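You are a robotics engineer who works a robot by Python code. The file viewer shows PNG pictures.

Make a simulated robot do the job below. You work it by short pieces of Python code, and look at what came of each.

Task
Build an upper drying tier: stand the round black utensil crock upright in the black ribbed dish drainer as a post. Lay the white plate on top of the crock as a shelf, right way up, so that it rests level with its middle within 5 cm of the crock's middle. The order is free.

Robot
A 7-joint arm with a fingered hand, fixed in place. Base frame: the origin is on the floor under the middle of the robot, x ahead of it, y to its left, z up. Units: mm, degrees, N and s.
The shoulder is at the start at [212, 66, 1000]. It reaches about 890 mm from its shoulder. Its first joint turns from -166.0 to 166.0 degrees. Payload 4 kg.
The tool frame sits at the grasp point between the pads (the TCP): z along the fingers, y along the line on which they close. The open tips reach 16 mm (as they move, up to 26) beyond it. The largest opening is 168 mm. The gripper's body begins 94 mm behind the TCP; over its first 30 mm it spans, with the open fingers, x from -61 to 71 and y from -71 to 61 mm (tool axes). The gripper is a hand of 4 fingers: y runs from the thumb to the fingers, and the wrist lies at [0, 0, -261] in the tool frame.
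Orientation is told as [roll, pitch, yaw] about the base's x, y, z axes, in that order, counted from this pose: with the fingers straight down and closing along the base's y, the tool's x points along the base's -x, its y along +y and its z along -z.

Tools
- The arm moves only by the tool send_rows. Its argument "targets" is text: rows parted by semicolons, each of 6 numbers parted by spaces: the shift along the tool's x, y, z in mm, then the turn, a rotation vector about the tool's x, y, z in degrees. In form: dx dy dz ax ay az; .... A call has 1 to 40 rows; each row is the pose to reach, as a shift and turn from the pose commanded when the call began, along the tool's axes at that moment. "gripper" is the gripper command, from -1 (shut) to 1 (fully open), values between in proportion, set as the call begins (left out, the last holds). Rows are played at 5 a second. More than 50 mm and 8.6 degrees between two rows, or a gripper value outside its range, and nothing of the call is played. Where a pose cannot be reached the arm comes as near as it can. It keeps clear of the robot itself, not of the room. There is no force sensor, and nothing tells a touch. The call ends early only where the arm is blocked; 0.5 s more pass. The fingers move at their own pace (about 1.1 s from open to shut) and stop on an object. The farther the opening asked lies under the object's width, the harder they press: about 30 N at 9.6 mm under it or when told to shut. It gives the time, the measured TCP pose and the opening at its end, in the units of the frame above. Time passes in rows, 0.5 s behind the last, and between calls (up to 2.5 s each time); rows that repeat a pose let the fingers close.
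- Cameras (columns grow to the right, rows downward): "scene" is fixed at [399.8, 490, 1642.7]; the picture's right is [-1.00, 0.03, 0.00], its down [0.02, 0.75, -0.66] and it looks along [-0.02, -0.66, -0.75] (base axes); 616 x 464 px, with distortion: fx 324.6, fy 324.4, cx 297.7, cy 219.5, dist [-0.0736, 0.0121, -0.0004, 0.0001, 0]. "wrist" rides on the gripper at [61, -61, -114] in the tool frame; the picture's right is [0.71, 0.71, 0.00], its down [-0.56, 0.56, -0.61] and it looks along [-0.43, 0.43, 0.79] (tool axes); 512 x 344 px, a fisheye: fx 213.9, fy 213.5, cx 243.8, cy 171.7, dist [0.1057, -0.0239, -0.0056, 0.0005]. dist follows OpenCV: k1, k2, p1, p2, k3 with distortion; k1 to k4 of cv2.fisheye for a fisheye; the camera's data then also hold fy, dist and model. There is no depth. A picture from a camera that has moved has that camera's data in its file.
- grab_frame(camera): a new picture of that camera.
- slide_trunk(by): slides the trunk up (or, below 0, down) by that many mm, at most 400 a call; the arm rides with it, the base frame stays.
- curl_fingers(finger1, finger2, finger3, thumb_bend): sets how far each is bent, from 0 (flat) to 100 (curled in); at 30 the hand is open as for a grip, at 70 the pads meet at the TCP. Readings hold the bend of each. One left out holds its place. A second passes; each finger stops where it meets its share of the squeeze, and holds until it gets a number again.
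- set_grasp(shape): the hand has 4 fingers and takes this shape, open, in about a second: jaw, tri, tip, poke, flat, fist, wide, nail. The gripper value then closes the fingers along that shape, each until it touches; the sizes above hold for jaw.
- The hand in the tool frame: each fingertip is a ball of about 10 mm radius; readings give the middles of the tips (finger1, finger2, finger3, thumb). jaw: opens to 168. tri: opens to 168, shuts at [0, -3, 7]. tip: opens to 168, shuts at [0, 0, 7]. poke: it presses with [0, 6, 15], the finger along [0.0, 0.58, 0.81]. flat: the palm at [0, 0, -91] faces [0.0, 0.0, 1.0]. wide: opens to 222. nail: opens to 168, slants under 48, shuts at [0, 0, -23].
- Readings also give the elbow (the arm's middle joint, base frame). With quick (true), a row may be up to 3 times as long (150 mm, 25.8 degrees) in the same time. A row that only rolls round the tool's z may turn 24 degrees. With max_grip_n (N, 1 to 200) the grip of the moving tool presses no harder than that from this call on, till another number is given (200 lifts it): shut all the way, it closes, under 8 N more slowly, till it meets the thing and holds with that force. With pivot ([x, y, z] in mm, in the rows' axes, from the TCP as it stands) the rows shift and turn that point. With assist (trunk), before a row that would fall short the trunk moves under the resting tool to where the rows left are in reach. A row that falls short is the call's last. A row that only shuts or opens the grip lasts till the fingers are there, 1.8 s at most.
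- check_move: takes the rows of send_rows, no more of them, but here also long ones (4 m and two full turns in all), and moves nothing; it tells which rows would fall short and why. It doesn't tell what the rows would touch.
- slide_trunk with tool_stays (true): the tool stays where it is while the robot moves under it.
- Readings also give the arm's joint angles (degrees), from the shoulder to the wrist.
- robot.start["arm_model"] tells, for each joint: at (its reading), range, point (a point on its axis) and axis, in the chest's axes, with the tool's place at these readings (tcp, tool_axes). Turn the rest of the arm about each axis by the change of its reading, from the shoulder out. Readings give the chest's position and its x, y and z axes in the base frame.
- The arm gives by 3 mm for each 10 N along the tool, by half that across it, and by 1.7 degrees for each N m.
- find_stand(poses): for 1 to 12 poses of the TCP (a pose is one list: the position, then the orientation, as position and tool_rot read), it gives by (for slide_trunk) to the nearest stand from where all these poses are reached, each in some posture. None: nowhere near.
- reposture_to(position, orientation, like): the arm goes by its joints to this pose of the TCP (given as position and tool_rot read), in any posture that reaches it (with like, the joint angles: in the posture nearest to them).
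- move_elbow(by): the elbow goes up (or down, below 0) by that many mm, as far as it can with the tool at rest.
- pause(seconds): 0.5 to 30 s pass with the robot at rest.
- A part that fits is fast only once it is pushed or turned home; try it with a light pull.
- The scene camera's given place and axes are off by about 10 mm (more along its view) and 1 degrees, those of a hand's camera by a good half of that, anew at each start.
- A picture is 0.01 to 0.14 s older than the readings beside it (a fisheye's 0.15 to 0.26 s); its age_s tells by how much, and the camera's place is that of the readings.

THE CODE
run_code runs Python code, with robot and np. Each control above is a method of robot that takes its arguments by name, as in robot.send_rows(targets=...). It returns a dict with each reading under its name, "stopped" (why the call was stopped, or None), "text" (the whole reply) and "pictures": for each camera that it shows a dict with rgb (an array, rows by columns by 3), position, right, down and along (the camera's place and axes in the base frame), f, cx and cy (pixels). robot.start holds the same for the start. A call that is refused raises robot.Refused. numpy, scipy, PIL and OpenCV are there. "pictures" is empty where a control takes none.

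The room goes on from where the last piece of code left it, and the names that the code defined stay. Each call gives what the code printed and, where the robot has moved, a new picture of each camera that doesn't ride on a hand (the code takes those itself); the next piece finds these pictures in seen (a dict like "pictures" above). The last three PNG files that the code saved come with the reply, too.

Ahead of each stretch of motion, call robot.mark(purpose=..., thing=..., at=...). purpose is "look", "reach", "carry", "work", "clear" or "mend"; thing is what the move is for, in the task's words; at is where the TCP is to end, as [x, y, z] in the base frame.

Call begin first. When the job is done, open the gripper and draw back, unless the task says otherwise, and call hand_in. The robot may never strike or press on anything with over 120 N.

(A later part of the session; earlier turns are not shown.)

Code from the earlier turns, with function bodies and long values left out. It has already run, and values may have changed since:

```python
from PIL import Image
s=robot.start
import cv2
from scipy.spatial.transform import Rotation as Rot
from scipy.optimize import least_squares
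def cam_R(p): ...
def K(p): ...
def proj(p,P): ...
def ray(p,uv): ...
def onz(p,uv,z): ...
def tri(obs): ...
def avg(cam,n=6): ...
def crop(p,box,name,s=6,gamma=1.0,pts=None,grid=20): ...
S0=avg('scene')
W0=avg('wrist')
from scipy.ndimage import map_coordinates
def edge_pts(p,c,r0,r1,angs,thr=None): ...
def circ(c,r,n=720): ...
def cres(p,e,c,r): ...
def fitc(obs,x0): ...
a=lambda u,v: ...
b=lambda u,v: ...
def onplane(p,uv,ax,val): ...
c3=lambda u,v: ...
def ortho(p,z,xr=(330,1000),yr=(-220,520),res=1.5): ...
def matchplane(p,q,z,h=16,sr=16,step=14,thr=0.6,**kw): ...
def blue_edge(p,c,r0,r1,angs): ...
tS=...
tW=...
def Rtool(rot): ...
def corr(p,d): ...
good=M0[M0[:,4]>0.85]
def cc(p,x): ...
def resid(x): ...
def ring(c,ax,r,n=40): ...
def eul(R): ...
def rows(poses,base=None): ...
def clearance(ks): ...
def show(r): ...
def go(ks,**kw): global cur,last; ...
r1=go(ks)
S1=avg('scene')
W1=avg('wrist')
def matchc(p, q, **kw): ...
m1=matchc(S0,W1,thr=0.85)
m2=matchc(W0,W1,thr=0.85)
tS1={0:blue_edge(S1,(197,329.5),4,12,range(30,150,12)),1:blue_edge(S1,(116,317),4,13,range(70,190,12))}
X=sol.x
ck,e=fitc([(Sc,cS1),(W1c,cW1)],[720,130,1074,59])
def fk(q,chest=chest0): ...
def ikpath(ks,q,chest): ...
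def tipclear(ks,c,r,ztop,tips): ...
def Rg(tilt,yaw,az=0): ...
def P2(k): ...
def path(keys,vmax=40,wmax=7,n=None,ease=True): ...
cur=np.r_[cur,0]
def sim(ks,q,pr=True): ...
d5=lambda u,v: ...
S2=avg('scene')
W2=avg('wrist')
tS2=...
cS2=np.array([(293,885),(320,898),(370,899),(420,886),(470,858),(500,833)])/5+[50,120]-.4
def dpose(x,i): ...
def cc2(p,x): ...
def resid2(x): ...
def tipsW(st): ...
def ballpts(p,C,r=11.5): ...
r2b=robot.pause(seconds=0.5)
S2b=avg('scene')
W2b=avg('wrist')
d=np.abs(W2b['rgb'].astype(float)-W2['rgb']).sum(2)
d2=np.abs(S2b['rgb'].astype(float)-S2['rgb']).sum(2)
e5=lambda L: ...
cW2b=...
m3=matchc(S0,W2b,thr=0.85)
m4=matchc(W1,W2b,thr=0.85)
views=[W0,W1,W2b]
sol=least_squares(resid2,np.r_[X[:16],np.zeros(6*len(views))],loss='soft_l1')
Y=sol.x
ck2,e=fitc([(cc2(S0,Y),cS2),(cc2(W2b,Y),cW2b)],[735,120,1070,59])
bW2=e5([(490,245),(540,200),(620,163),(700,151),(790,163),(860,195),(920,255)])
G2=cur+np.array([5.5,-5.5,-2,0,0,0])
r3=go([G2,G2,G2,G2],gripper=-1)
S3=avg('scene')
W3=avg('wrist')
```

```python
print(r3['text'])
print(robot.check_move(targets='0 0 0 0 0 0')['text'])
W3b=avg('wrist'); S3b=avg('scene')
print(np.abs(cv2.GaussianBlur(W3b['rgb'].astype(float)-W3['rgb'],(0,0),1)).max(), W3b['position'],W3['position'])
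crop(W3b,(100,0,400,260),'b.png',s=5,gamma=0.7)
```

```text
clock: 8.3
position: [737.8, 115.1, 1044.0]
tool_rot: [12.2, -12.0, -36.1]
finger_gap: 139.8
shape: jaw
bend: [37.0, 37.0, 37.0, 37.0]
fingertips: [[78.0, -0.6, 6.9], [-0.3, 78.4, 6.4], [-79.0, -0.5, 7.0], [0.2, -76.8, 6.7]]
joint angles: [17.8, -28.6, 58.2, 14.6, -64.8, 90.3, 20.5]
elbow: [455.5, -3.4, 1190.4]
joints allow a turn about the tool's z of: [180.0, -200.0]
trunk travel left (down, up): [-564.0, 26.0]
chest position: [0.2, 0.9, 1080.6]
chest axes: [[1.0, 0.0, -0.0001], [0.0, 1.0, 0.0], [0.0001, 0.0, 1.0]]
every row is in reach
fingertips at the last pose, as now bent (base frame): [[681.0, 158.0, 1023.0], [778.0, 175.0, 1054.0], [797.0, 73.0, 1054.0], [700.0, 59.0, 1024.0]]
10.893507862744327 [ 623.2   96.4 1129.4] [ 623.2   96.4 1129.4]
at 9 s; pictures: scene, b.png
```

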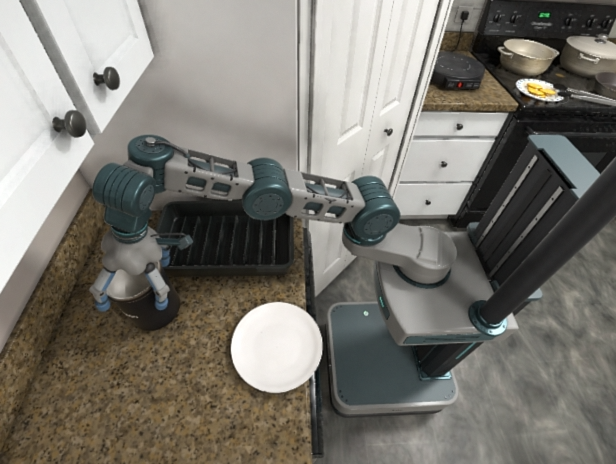

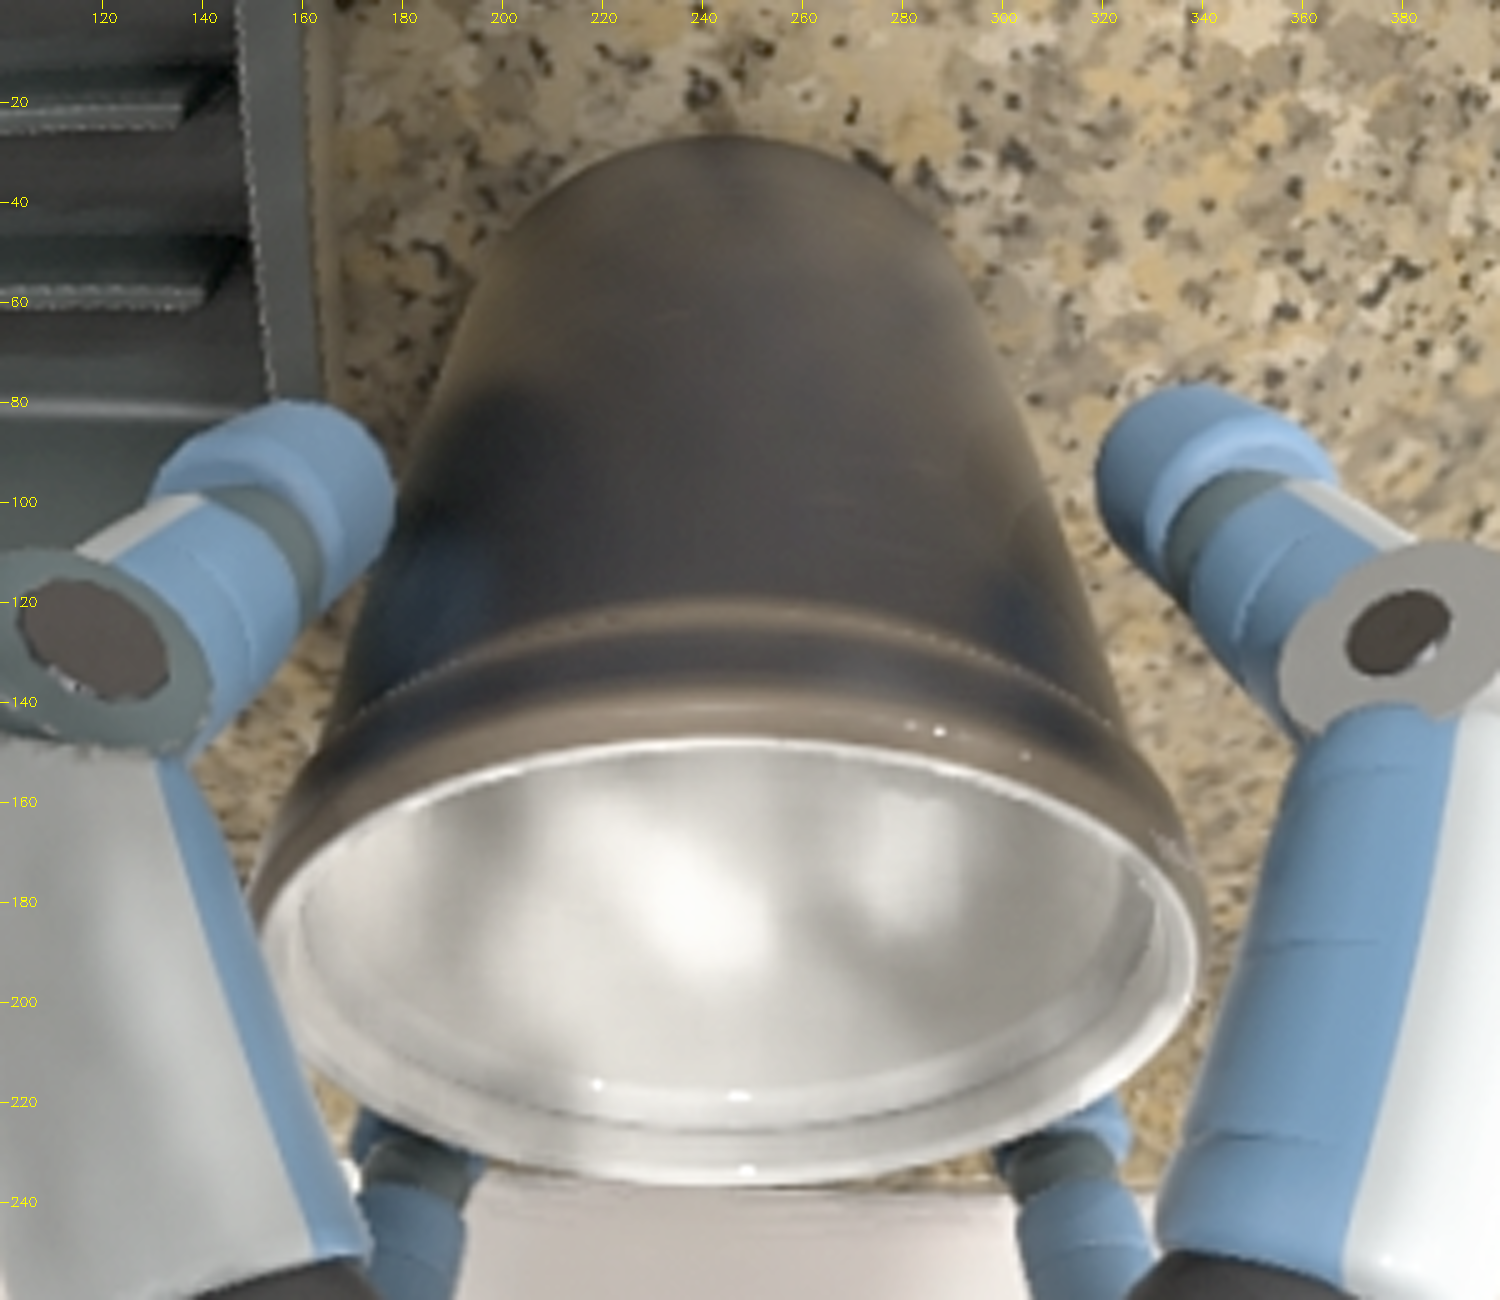

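```python
r3b=robot.pause(seconds=0.5); show(r3b)
W3b=avg('wrist'); S3b=avg('scene')
print(tipsW(r3b).round(1),np.hypot(*(tipsW(r3b)[:,:2]-ck2[:2]).T))
crop(W3b,(100,0,400,260),'b.png',s=5,gamma=0.7,pts=[proj(cc2(W3b,Y),circ(ck2[:3],ck2[3],40))])
```

```text
{'stopped': None, 'clock': 9.3, 'position': [737.8, 115.1, 1043.9], 'tool_rot': [12.1, -12.0, -36.2], 'finger_gap': 120.8, 'bend': [42.0, 41.0, 39.0, 42.0], 'fingertips': [[67.8, 0.2, 6.5], [-0.1, 70.7, 6.5], [-75.3, -0.2, 6.8], [-0.2, -70.2, 6.4]], 'joint angles': [17.7, -28.6, 58.2, 14.7, -64.7, 90.3, 20.4], 'elbow': [455.5, -3.4, 1190.4], 'chest position': [0.2, 0.9, 1080.6]}
[[ 686.3  154.8 1023.6]
 [ 778.1  173.  1052.2]
 [ 799.1   71.8 1053. ]
 [ 701.7   58.1 1023.4]] [64.43686087 68.32044302 75.62345311 69.66786082]
at 9 s; pictures: scene, b.png
```

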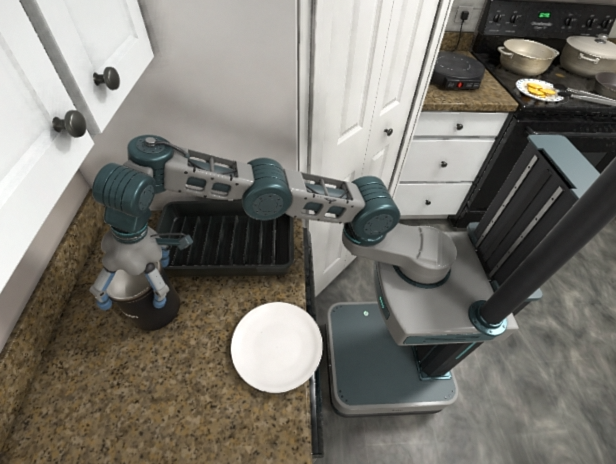

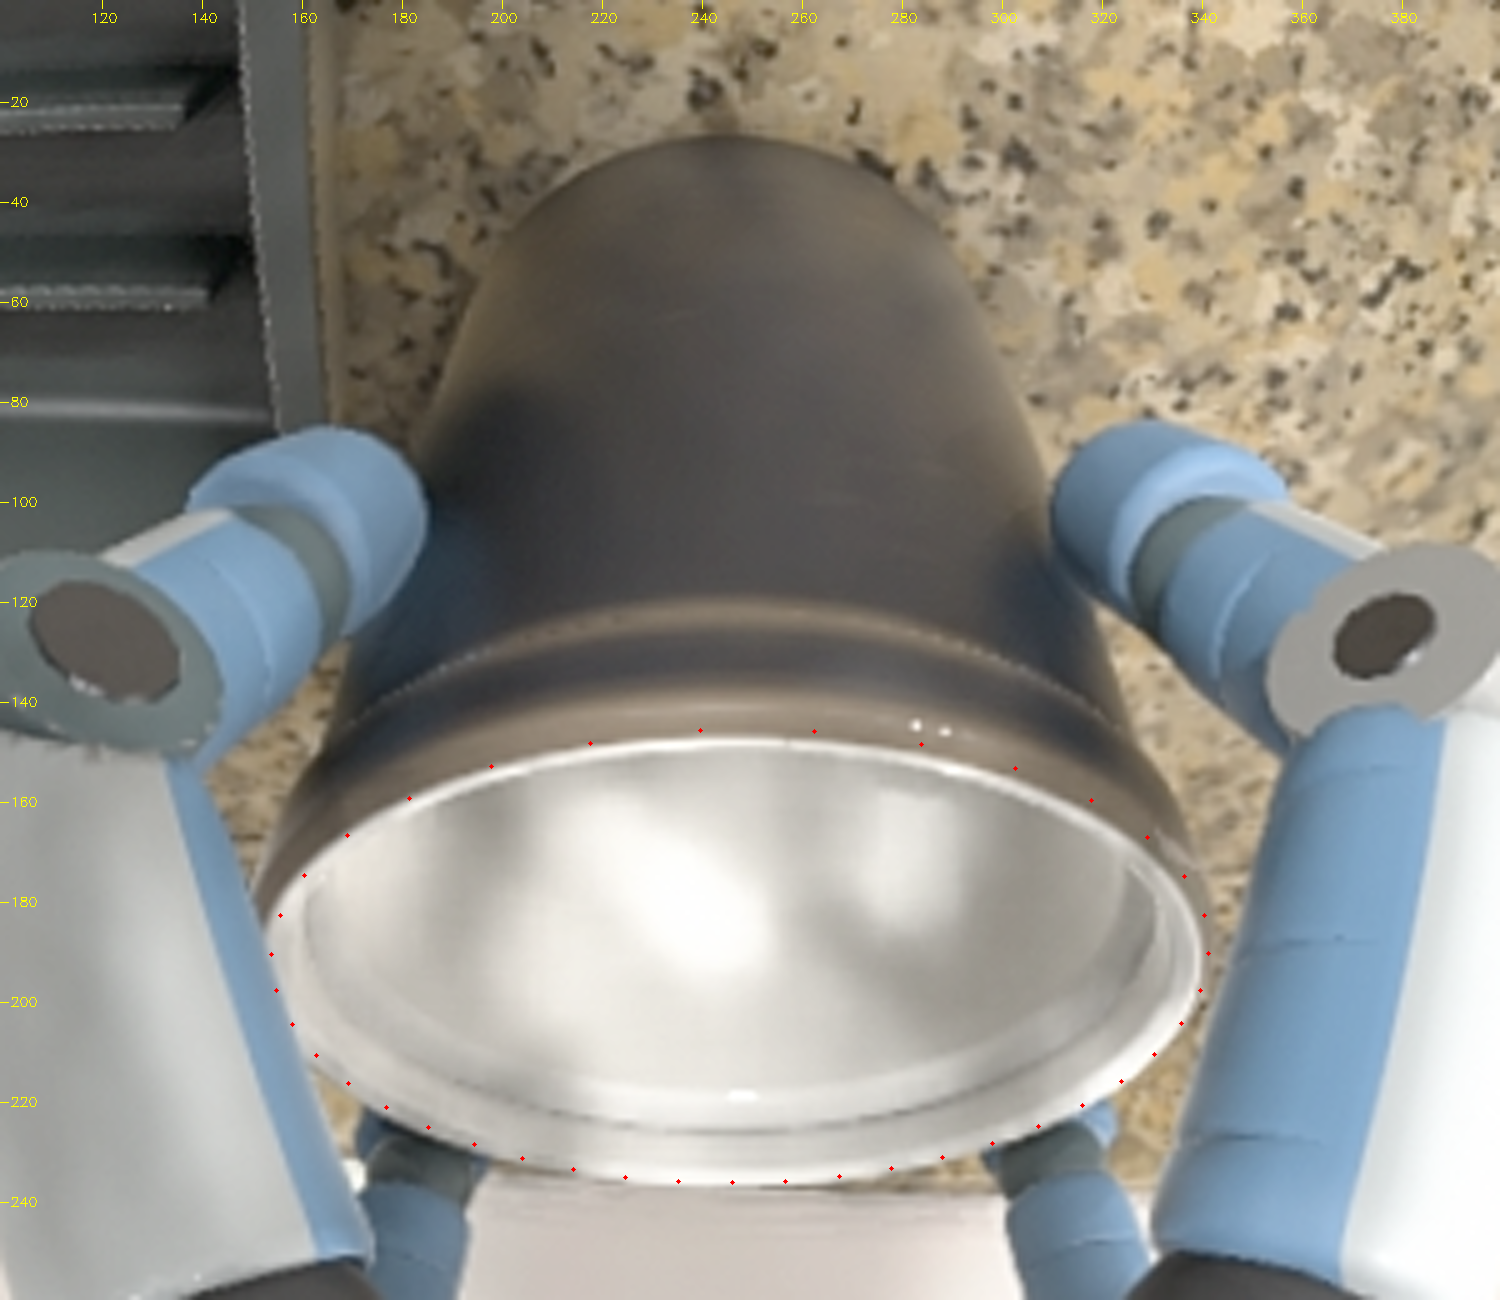

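```python
crop(W1,(0,0,170,150),'a.png',s=8,gamma=0.55)
crop(W2b,(0,0,170,130),'b.png',s=8,gamma=0.55)
crop(W0,(0,0,130,155),'c.png',s=8,gamma=0.55)
```

```text
at 9 s; pictures: a.png, b.png, c.png
```

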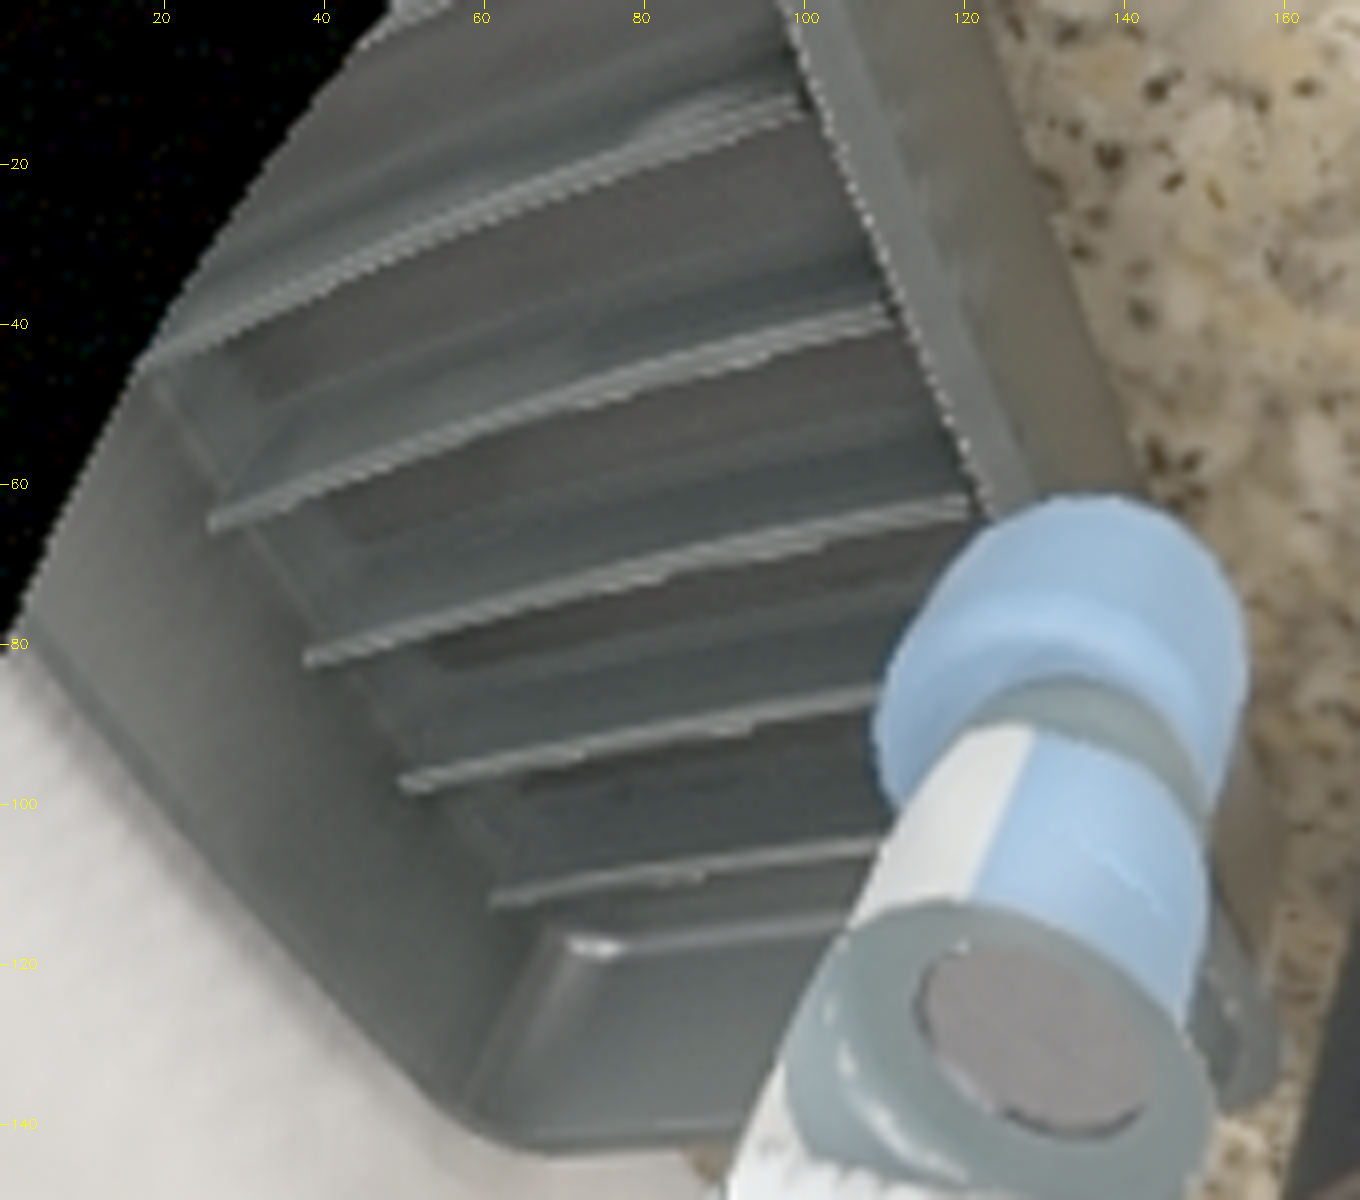

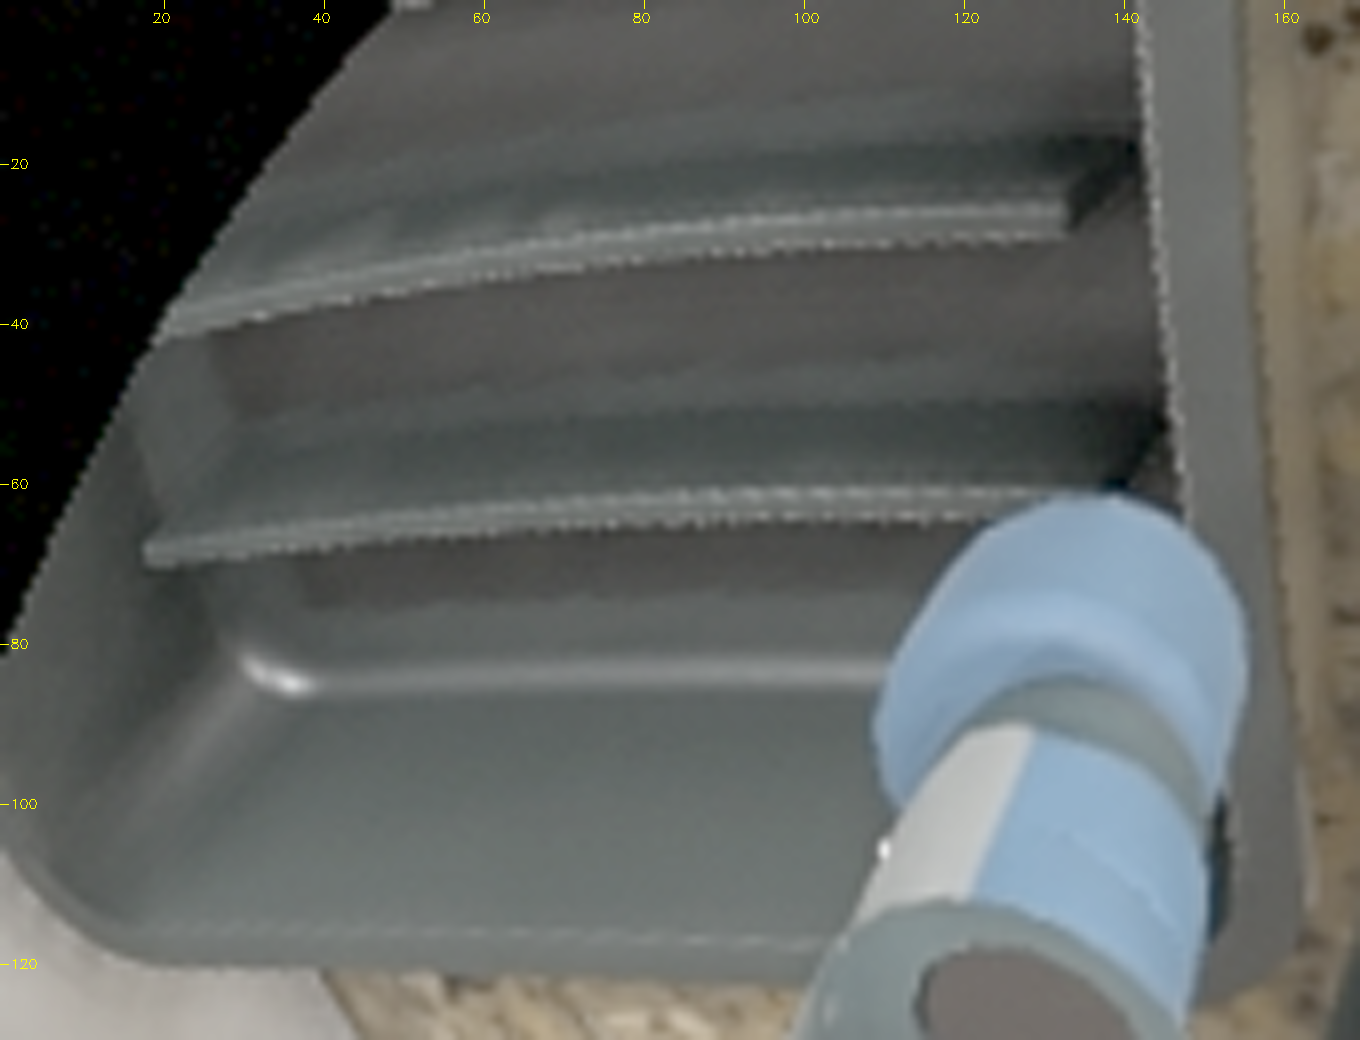

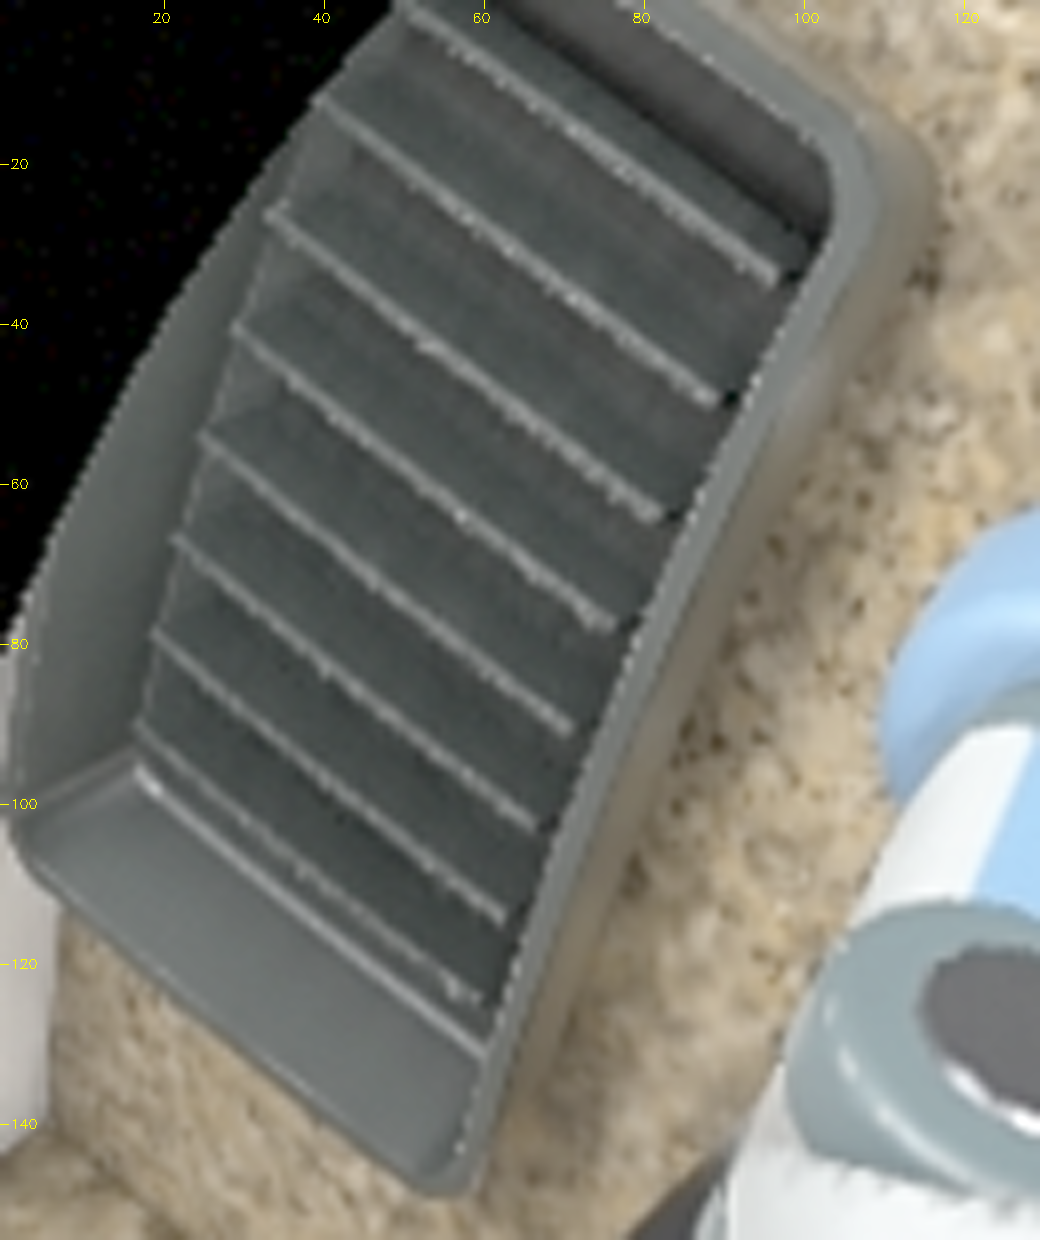

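```python
e8=lambda u,v:np.array([u/8-.44,v/8-.44]); c9=lambda u,v:np.array([u/9+135-.44,v/9+190-.44])
A0,A1,A2,Sy=cc2(W0,Y),cc2(W1,Y),cc2(W2b,Y),cc2(S0,Y)
print('far8',tri([(A0,e8(137,730)),(A1,e8(490,901)),(A2,e8(143,553)),(Sy,c9(456,234))]))
print('far7',tri([(A0,e8(152,634)),(A1,e8(399,782)),(Sy,c9(572,234))]))
print('far6',tri([(A0,e8(173,538)),(A1,e8(303,660)),(Sy,c9(685,232))]))
print('far5',tri([(A0,e8(199,435)),(A1,e8(208,523)),(Sy,c9(800,230))]))
print('near7',tri([(A0,e8(506,918)),(A2,e8(1066,220))]))
print('near6',tri([(A0,e8(538,828)),(A1,e8(968,505))]))
near=[e8(778,279),e8(718,403),e8(662,519),e8(614,628),e8(572,732),e8(538,828),e8(506,918),e8(478,1000)]
for z in (936,940): print(onz(A0,near,z).round(1).tolist())
print('rim', tri([(A0,e8(440,1190)),(Sy,a(277,520))]), onz(A0,[e8(750,440),e8(640,680),e8(545,920)],962).round(), onz(Sy,[c9(700,95),c9(1200,90)],962).round())
print('wall',onz(Sy,[c3(330,633),c3(480,632),c3(900,630)],Y[12]).round(), onz(A2,[e8(325,975),e8(355,1030)],Y[12]).round())
```

```text
far8 (array([ 711.8262654 , -151.8272872 ,  939.86718679]), [array([-0.4, -0.2]), array([0.3, 0. ]), array([-0.4,  0.5]), array([0.1, 0.6])])
far7 (array([ 675.47931973, -154.00551842,  938.24143031]), [array([-0.1, -0.1]), array([-0.1,  0.2]), array([-0. ,  0.2])])
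far6 (array([ 638.94146012, -154.03264394,  938.79024133]), [array([-0.1, -0.1]), array([-0.1,  0. ]), array([-0.1,  0.2])])
far5 (array([ 602.48378949, -154.87237143,  938.09633868]), [array([-0. , -0.1]), array([-0.3, -0. ]), array([-0.2,  0.2])])
near7 (array([676.98973396,  10.81166601, 934.78534078]), [array([0.3, 0.1]), array([-0.9,  0.1])])
near6 (array([641.52820113,   9.15486571, 933.38961889]), [array([-0.1,  0. ]), array([ 0.1, -0.2])])
[[454.9, 9.7, 936.0], [491.7, 10.6, 936.0], [528.7, 10.3, 936.0], [565.4, 10.1, 936.0], [602.7, 10.1, 936.0], [638.9, 10.7, 936.0], [676.0, 10.5, 936.0], [712.5, 10.1, 936.0]]
[[453.1, 11.8, 940.0], [489.5, 12.6, 940.0], [526.2, 12.3, 940.0], [562.5, 12.1, 940.0], [599.4, 12.1, 940.0], [635.4, 12.7, 940.0], [672.1, 12.6, 940.0], [708.2, 12.1, 940.0]]
rim (array([768.41254732,  30.17651829, 961.0417804 ]), [array([0.5, 0. ]), array([-0.1, -0.5])]) [[480.  36. 962.]
 [555.  36. 962.]
 [642.  36. 962.]] [[ 635. -193.  962.]
 [ 474. -193.  962.]]
wall [[ 972. -208.  907.]
 [ 812. -206.  907.]
 [ 381. -201.  907.]] [[ 833. -204.  907.]
 [ 849. -206.  907.]]
at 9 s; pictures: none, as the robot has not moved
```

```python
kc=path([cur,[724,117,1057,17,-45,10],[672,117,1093,17,-45,7],[612,92,1121,17,-45,0],[548,0,1123,17,-45,-14],[528,-58,1112,17,-45,-21],[525.7,-67,1090,17,-45,-22]],vmax=30,wmax=5)
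print(len(kc),clearance(kc))
qc=sim(kc,r3b['joint angles'])
print(robot.check_move(targets=rows([P2(k) for k in kc]))['text'])
```

```text
18 [ 22.  14.   9.  13.  30.  47.  60.  77.  86.  95. 103. 112. 122. 133. 143. 149. 155. 158.]
[ 732.  116. 1049.   17.  -45.   10.] [ 19. -30.  57.  16. -65.  90.  22.] sh [217. -53.] el [ 453.   -6. 1192.] j5 [ 641.   30. 1289.] wr [ 657.  103. 1298.]
[ 724.  117. 1057.   17.  -45.   10.] [ 20. -32.  55.  18. -66.  91.  23.] sh [216. -56.] el [ 447.   -8. 1201.] j5 [ 635.   31. 1298.] wr [ 649.  104. 1306.]
[ 710.  117. 1068.   17.  -45.   10.] [ 22. -35.  52.  20. -68.  91.  26.] sh [214. -63.] el [ 438.  -12. 1212.] j5 [ 624.   30. 1309.] wr [ 635.  104. 1318.]
[ 690.  117. 1082.   17.  -45.    8.] [ 26. -40.  49.  23. -70.  92.  31.] sh [209. -72.] el [ 424.  -16. 1226.] j5 [ 609.   32. 1324.] wr [ 615.  106. 1332.]
[ 668.  117. 1095.   17.  -45.    7.] [ 30. -46.  46.  27. -71.  93.  36.] sh [204. -81.] el [ 408.  -21. 1239.] j5 [ 591.   33. 1337.] wr [ 592.  108. 1345.]
[ 646.  111. 1108.   17.  -45.    4.] [ 34. -52.  42.  30. -73.  94.  41.] sh [198. -91.] el [ 390.  -29. 1252.] j5 [ 572.   30. 1351.] wr [ 570.  105. 1358.]
[ 624.  100. 1118.   17.  -45.    2.] [ 38. -57.  39.  34. -74.  95.  45.] sh [ 191. -101.] el [ 373.  -39. 1263.] j5 [ 553.   23. 1361.] wr [ 548.   98. 1368.]
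[ 607.   88. 1121.   17.  -45.   -1.] [ 43. -62.  37.  35. -76.  96.  51.] sh [ 182. -112.] el [ 359.  -49. 1268.] j5 [ 539.   15. 1365.] wr [ 531.   89. 1371.]
[ 592.   73. 1122.   17.  -45.   -4.] [ 48. -67.  36.  36. -78.  97.  55.] sh [ 172. -122.] el [ 346.  -60. 1270.] j5 [ 526.    4. 1367.] wr [ 516.   78. 1371.]
[ 578.   54. 1122.   17.  -45.   -6.] [ 53. -72.  36.  38. -80.  97.  60.] sh [ 160. -132.] el [ 332.  -73. 1273.] j5 [ 514.  -11. 1368.] wr [ 502.   63. 1372.]
[ 565.   34. 1123.   17.  -45.   -9.] [ 58. -76.  35.  39. -82.  98.  63.] sh [ 148. -140.] el [ 319.  -86. 1276.] j5 [ 503.  -28. 1369.] wr [ 490.   46. 1372.]
[ 554.   12. 1123.   17.  -45.  -12.] [ 63. -79.  34.  40. -84.  98.  66.] sh [ 136. -147.] el [ 306.  -98. 1278.] j5 [ 493.  -45. 1370.] wr [ 479.   29. 1372.]
[ 544.   -9. 1123.   17.  -45.  -15.] [ 68. -82.  34.  40. -84.  98.  67.] sh [ 122. -153.] el [ 294. -110. 1278.] j5 [ 481.  -63. 1370.] wr [ 471.   11. 1372.]
[ 535.  -33. 1120.   17.  -45.  -18.] [ 74. -86.  35.  39. -84.  98.  68.] sh [ 105. -159.] el [ 281. -123. 1275.] j5 [ 471.  -84. 1367.] wr [ 463.  -10. 1369.]
[ 530.  -52. 1115.   17.  -45.  -20.] [ 80. -89.  36.  38. -84.  98.  68.] sh [  89. -163.] el [ 272. -132. 1270.] j5 [ 463. -100. 1362.] wr [ 458.  -26. 1364.]
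[ 527.  -61. 1108.   17.  -45.  -21.] [ 84. -92.  39.  36. -84.  98.  68.] sh [  78. -164.] el [ 268. -136. 1263.] j5 [ 459. -108. 1355.] wr [ 456.  -33. 1357.]
[ 526.  -65. 1096.   17.  -45.  -22.] [ 88. -96.  42.  32. -84.  98.  67.] sh [  65. -165.] el [ 266. -138. 1251.] j5 [ 458. -112. 1343.] wr [ 455.  -37. 1345.]
[ 526.  -67. 1090.   17.  -45.  -22.] [ 90. -98.  44.  30. -84.  98.  67.] sh [  59. -165.] el [ 265. -138. 1245.] j5 [ 457. -113. 1337.] wr [ 455.  -38. 1339.]
every row is in reach
fingertips at the last pose, as now bent (base frame): [[503.0, -6.0, 1070.0], [591.0, -39.0, 1099.0], [555.0, -136.0, 1099.0], [465.0, -96.0, 1070.0]]
at 9 s; pictures: scene
```

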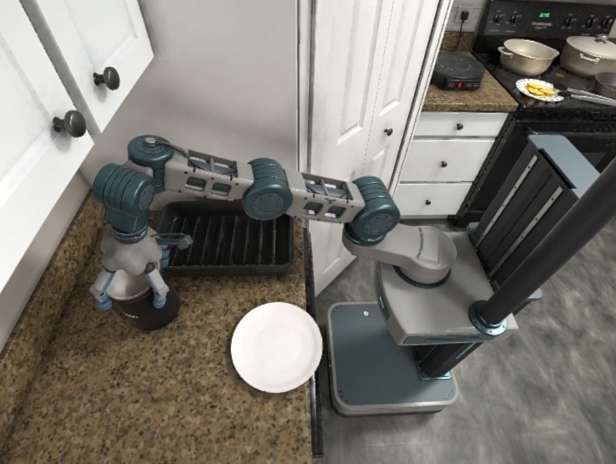

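```python
robot.mark(purpose='carry',thing='round black utensil crock',at=[526,-67,1075])
r4=go(kc)
S4=avg('scene'); W4=avg('wrist')
ribx=[454.5,491.2,528.1,564.7,601.9,638.3,675,711.5]
ribs=np.array([[x,y,937] for x in ribx for y in np.linspace(-155,11,20)])
crop(W4,(0,0,512,344),'b.png',s=3,gamma=0.7,pts=[proj(cc2(W4,Y),ribs)])
crop(S4,(140,110,340,300),'a.png',s=6,gamma=0.6)
```

```text
{'stopped': None, 'clock': 13.4, 'position': [526.5, -66.6, 1091.1], 'tool_rot': [12.1, -12.0, -68.2], 'finger_gap': 113.2, 'bend': [44.0, 43.0, 41.0, 44.0], 'fingertips': [[64.3, 0.0, 7.1], [-0.5, 66.1, 5.8], [-70.4, 0.6, 5.8], [-0.1, -67.6, 5.5]], 'joint angles': [93.4, -101.3, 42.8, 29.3, -70.0, 98.8, 53.6], 'elbow': [253.5, -138.6, 1234.1], 'chest position': [-0.3, 0.4, 1065.3]}
err [0.8 0.4 1.1] [-0.1   0.06  0.06]
at 13 s; pictures: scene, b.png, a.png
```

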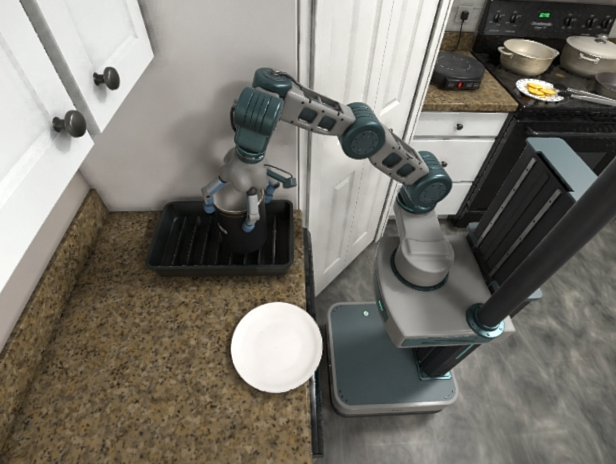

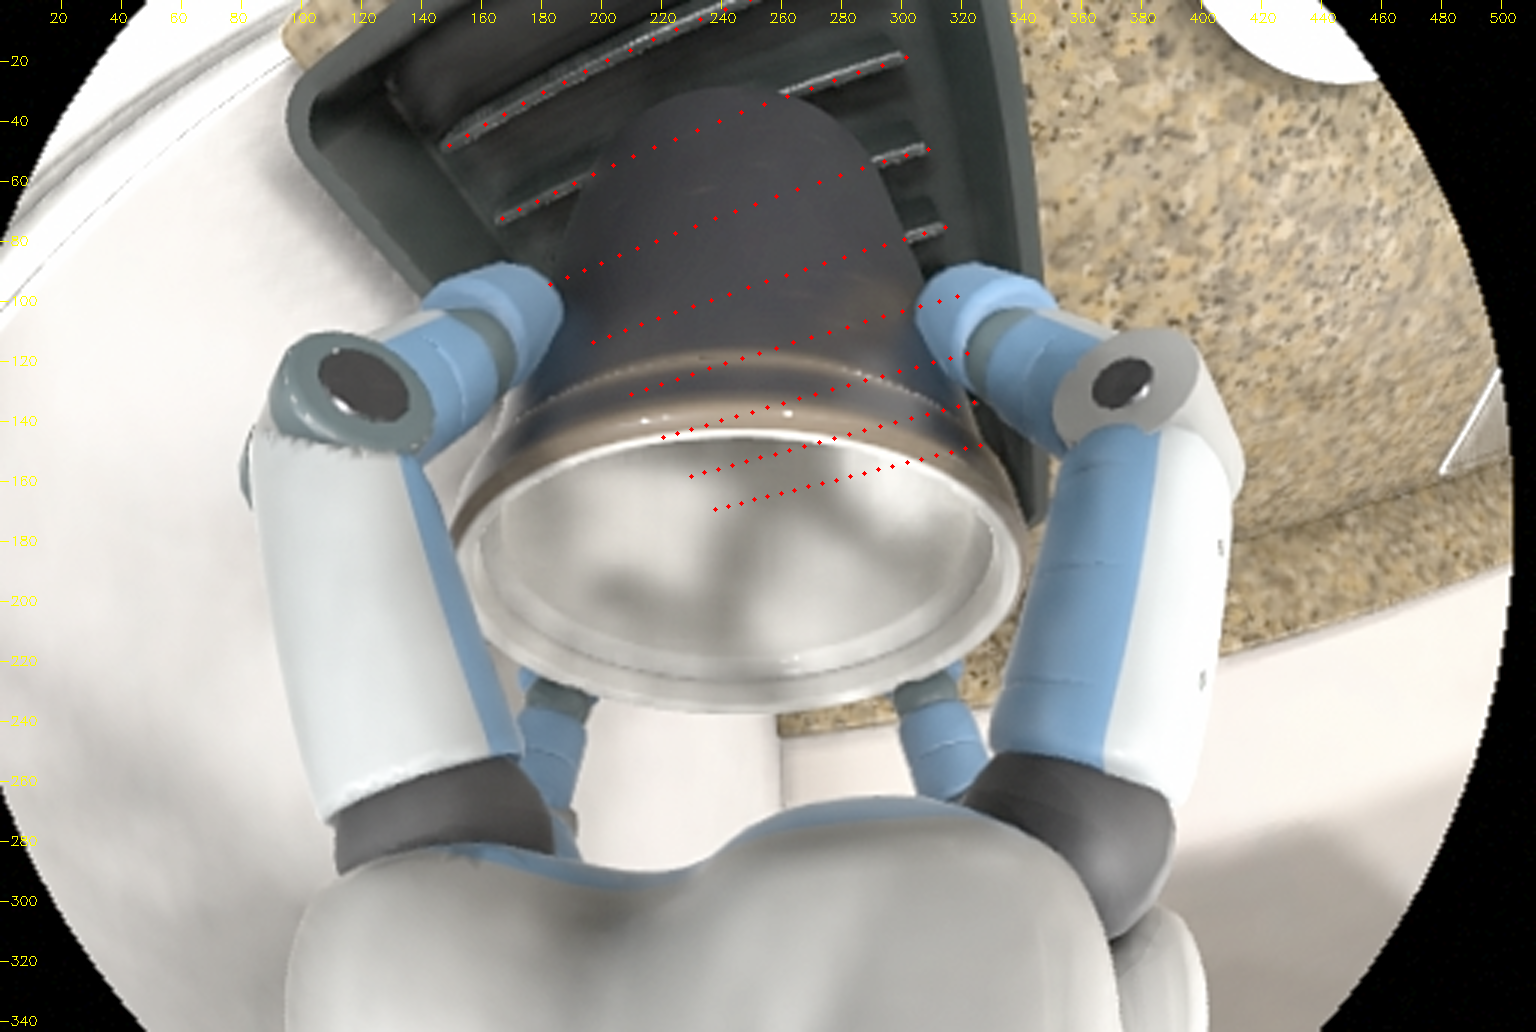

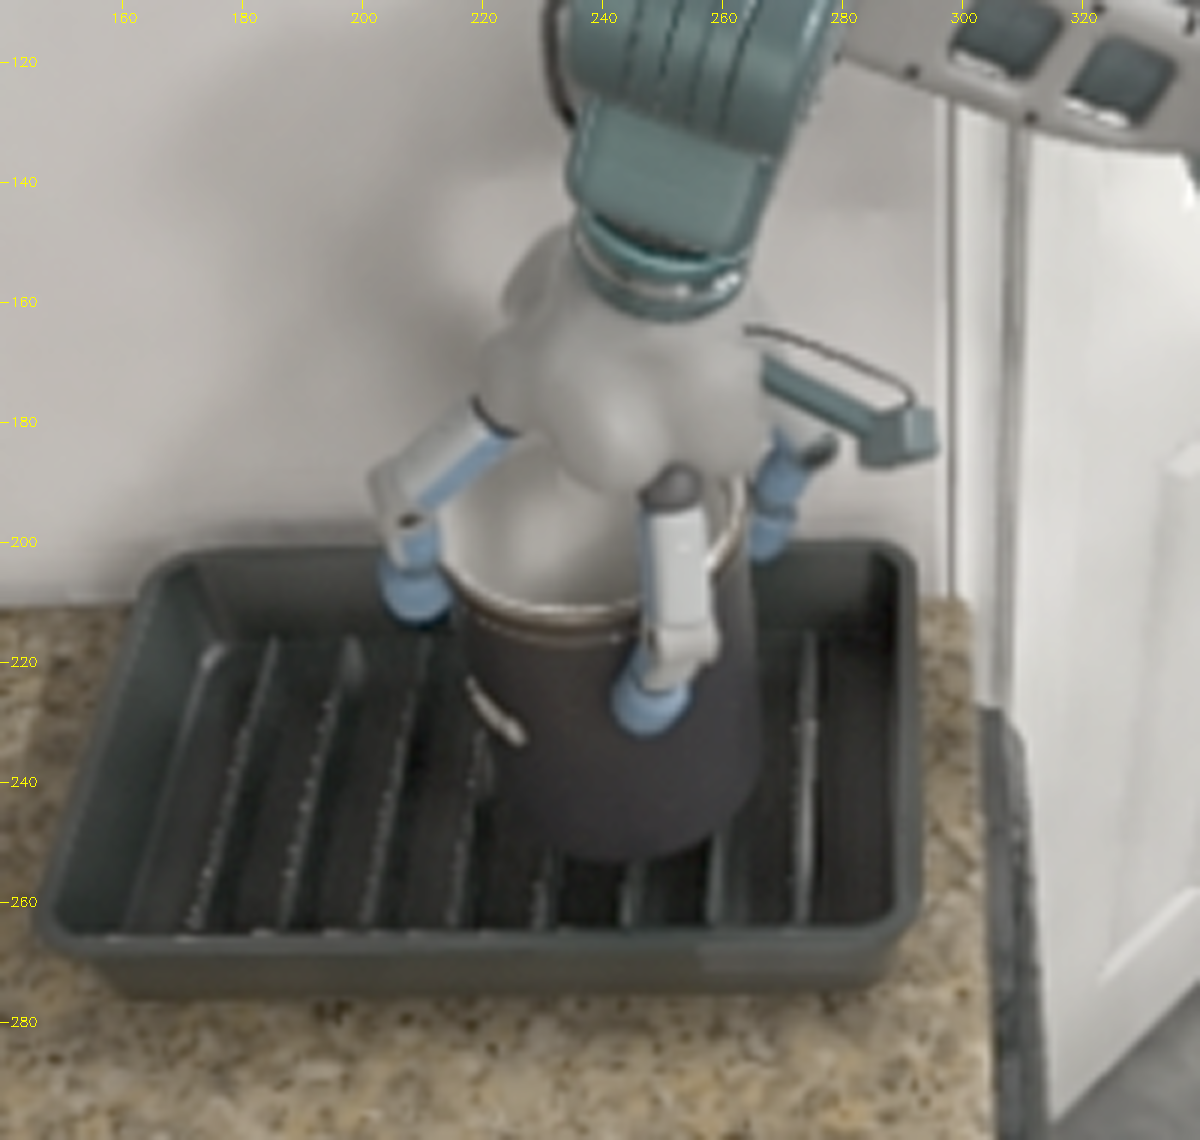

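```python
def radial_edge(p,c,ax,angs,lo,hi,sign,chan=None):
    g=cv2.GaussianBlur(p['rgb'].astype(float),(0,0),0.5); g=g.mean(2) if chan is None else chan(g); out=[]
    for a_ in angs:
        d=np.array([ax[0]*np.cos(np.radians(a_)),ax[1]*np.sin(np.radians(a_))]); L=np.linalg.norm(d)
        rs=np.arange(L+lo,L+hi,0.1); P=np.array(c)+rs[:,None]*d/L
        val=map_coordinates(g,[P[:,1],P[:,0]],order=1); dd=sign*(val[10:]-val[:-10]); out.append(P[np.argmax(dd)+5])
    return np.array(out)
crop(W4,(100,0,400,260),'b.png',s=5,gamma=0.6)
```

```text
at 13 s; pictures: b.png
```

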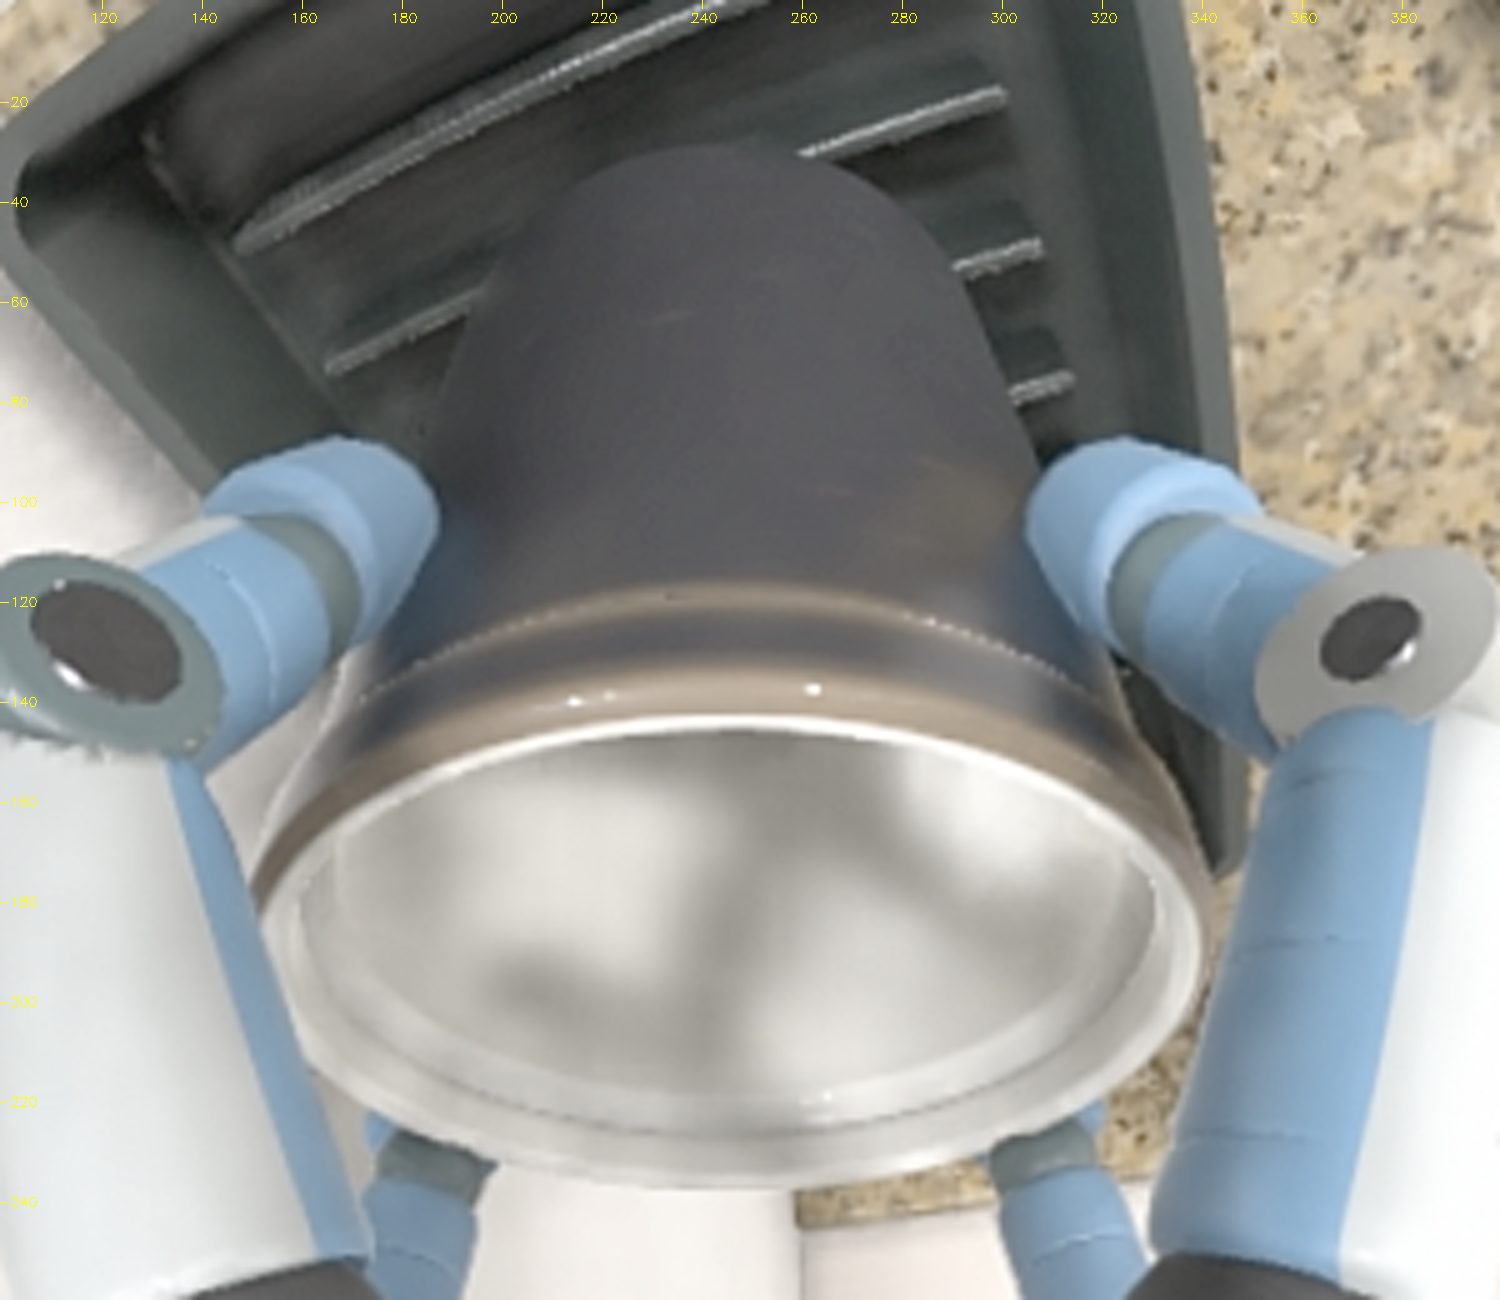

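```python
B3=cc2(W3b,Y); fw=np.array([np.cos(np.radians(10)),np.sin(np.radians(10)),0]); rt=np.cross([0,0,1],fw)
C=np.array([739.5,116.5,1068]); pts3=np.array([C-60.15*fw,C+60.15*fw,C-60*fw-[0,0,159],C+60.15*rt])
u0=proj(B3,pts3); print(u0)
def f(x):
    Rr=Rot.from_rotvec(rt*np.radians(x[0])).as_matrix(); Q=(pts3-C)@Rr.T+C+x[1]*fw+[0,0,x[2]]
    d=proj(B3,Q)-u0; return np.r_[d[:3,1]-[-4.8,0.2,1.8],d[3,0]]
r=least_squares(f,[0,0,0]); print(r.x,r.fun)
```

```text
[[247.14547517 146.7035702 ]
 [245.92621944 236.38547567]
 [244.51027054  26.24299707]
 [333.58776509 205.90513219]]
[-1.18396751 -0.74549111 -0.87589708] [ 0.01864847 -0.07292909  0.04705446  0.10104125]
at 13 s; pictures: none, as the robot has not moved
```

```python
F=np.array([526.5,-64,1073.5,15.8,-45,-22])
robot.mark(purpose='carry',thing='round black utensil crock',at=F[:3].round().tolist())
kd=np.array([cur+(F-cur)*t for t in (0.3,0.62,0.85,0.96,1.0)])
r5=go(kd)
S5=avg('scene'); W5=avg('wrist')
crop(W5,(100,0,400,260),'b.png',s=5,gamma=0.6,pts=[proj(cc2(W5,Y),ribs)])
crop(S5,(140,110,340,300),'a.png',s=6,gamma=0.6,pts=[proj(Sy,circ([528.5,-64,937],57,40))])
```

```text
{'stopped': None, 'clock': 15.0, 'position': [526.7, -64.1, 1074.3], 'tool_rot': [11.1, -11.1, -67.9], 'finger_gap': 113.2, 'bend': [43.0, 43.0, 41.0, 44.0], 'fingertips': [[64.3, 0.0, 7.1], [-0.5, 66.1, 5.8], [-70.6, -0.4, 6.8], [-0.1, -67.6, 5.5]], 'joint angles': [93.6, -101.9, 43.4, 29.5, -66.6, 98.7, 50.6], 'elbow': [255.4, -137.7, 1218.9], 'chest position': [-0.1, -0.6, 1055.0]}
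err [ 0.2 -0.1  0.8] [-0.08  0.2   0.16]
at 15 s; pictures: scene, b.png, a.png
```

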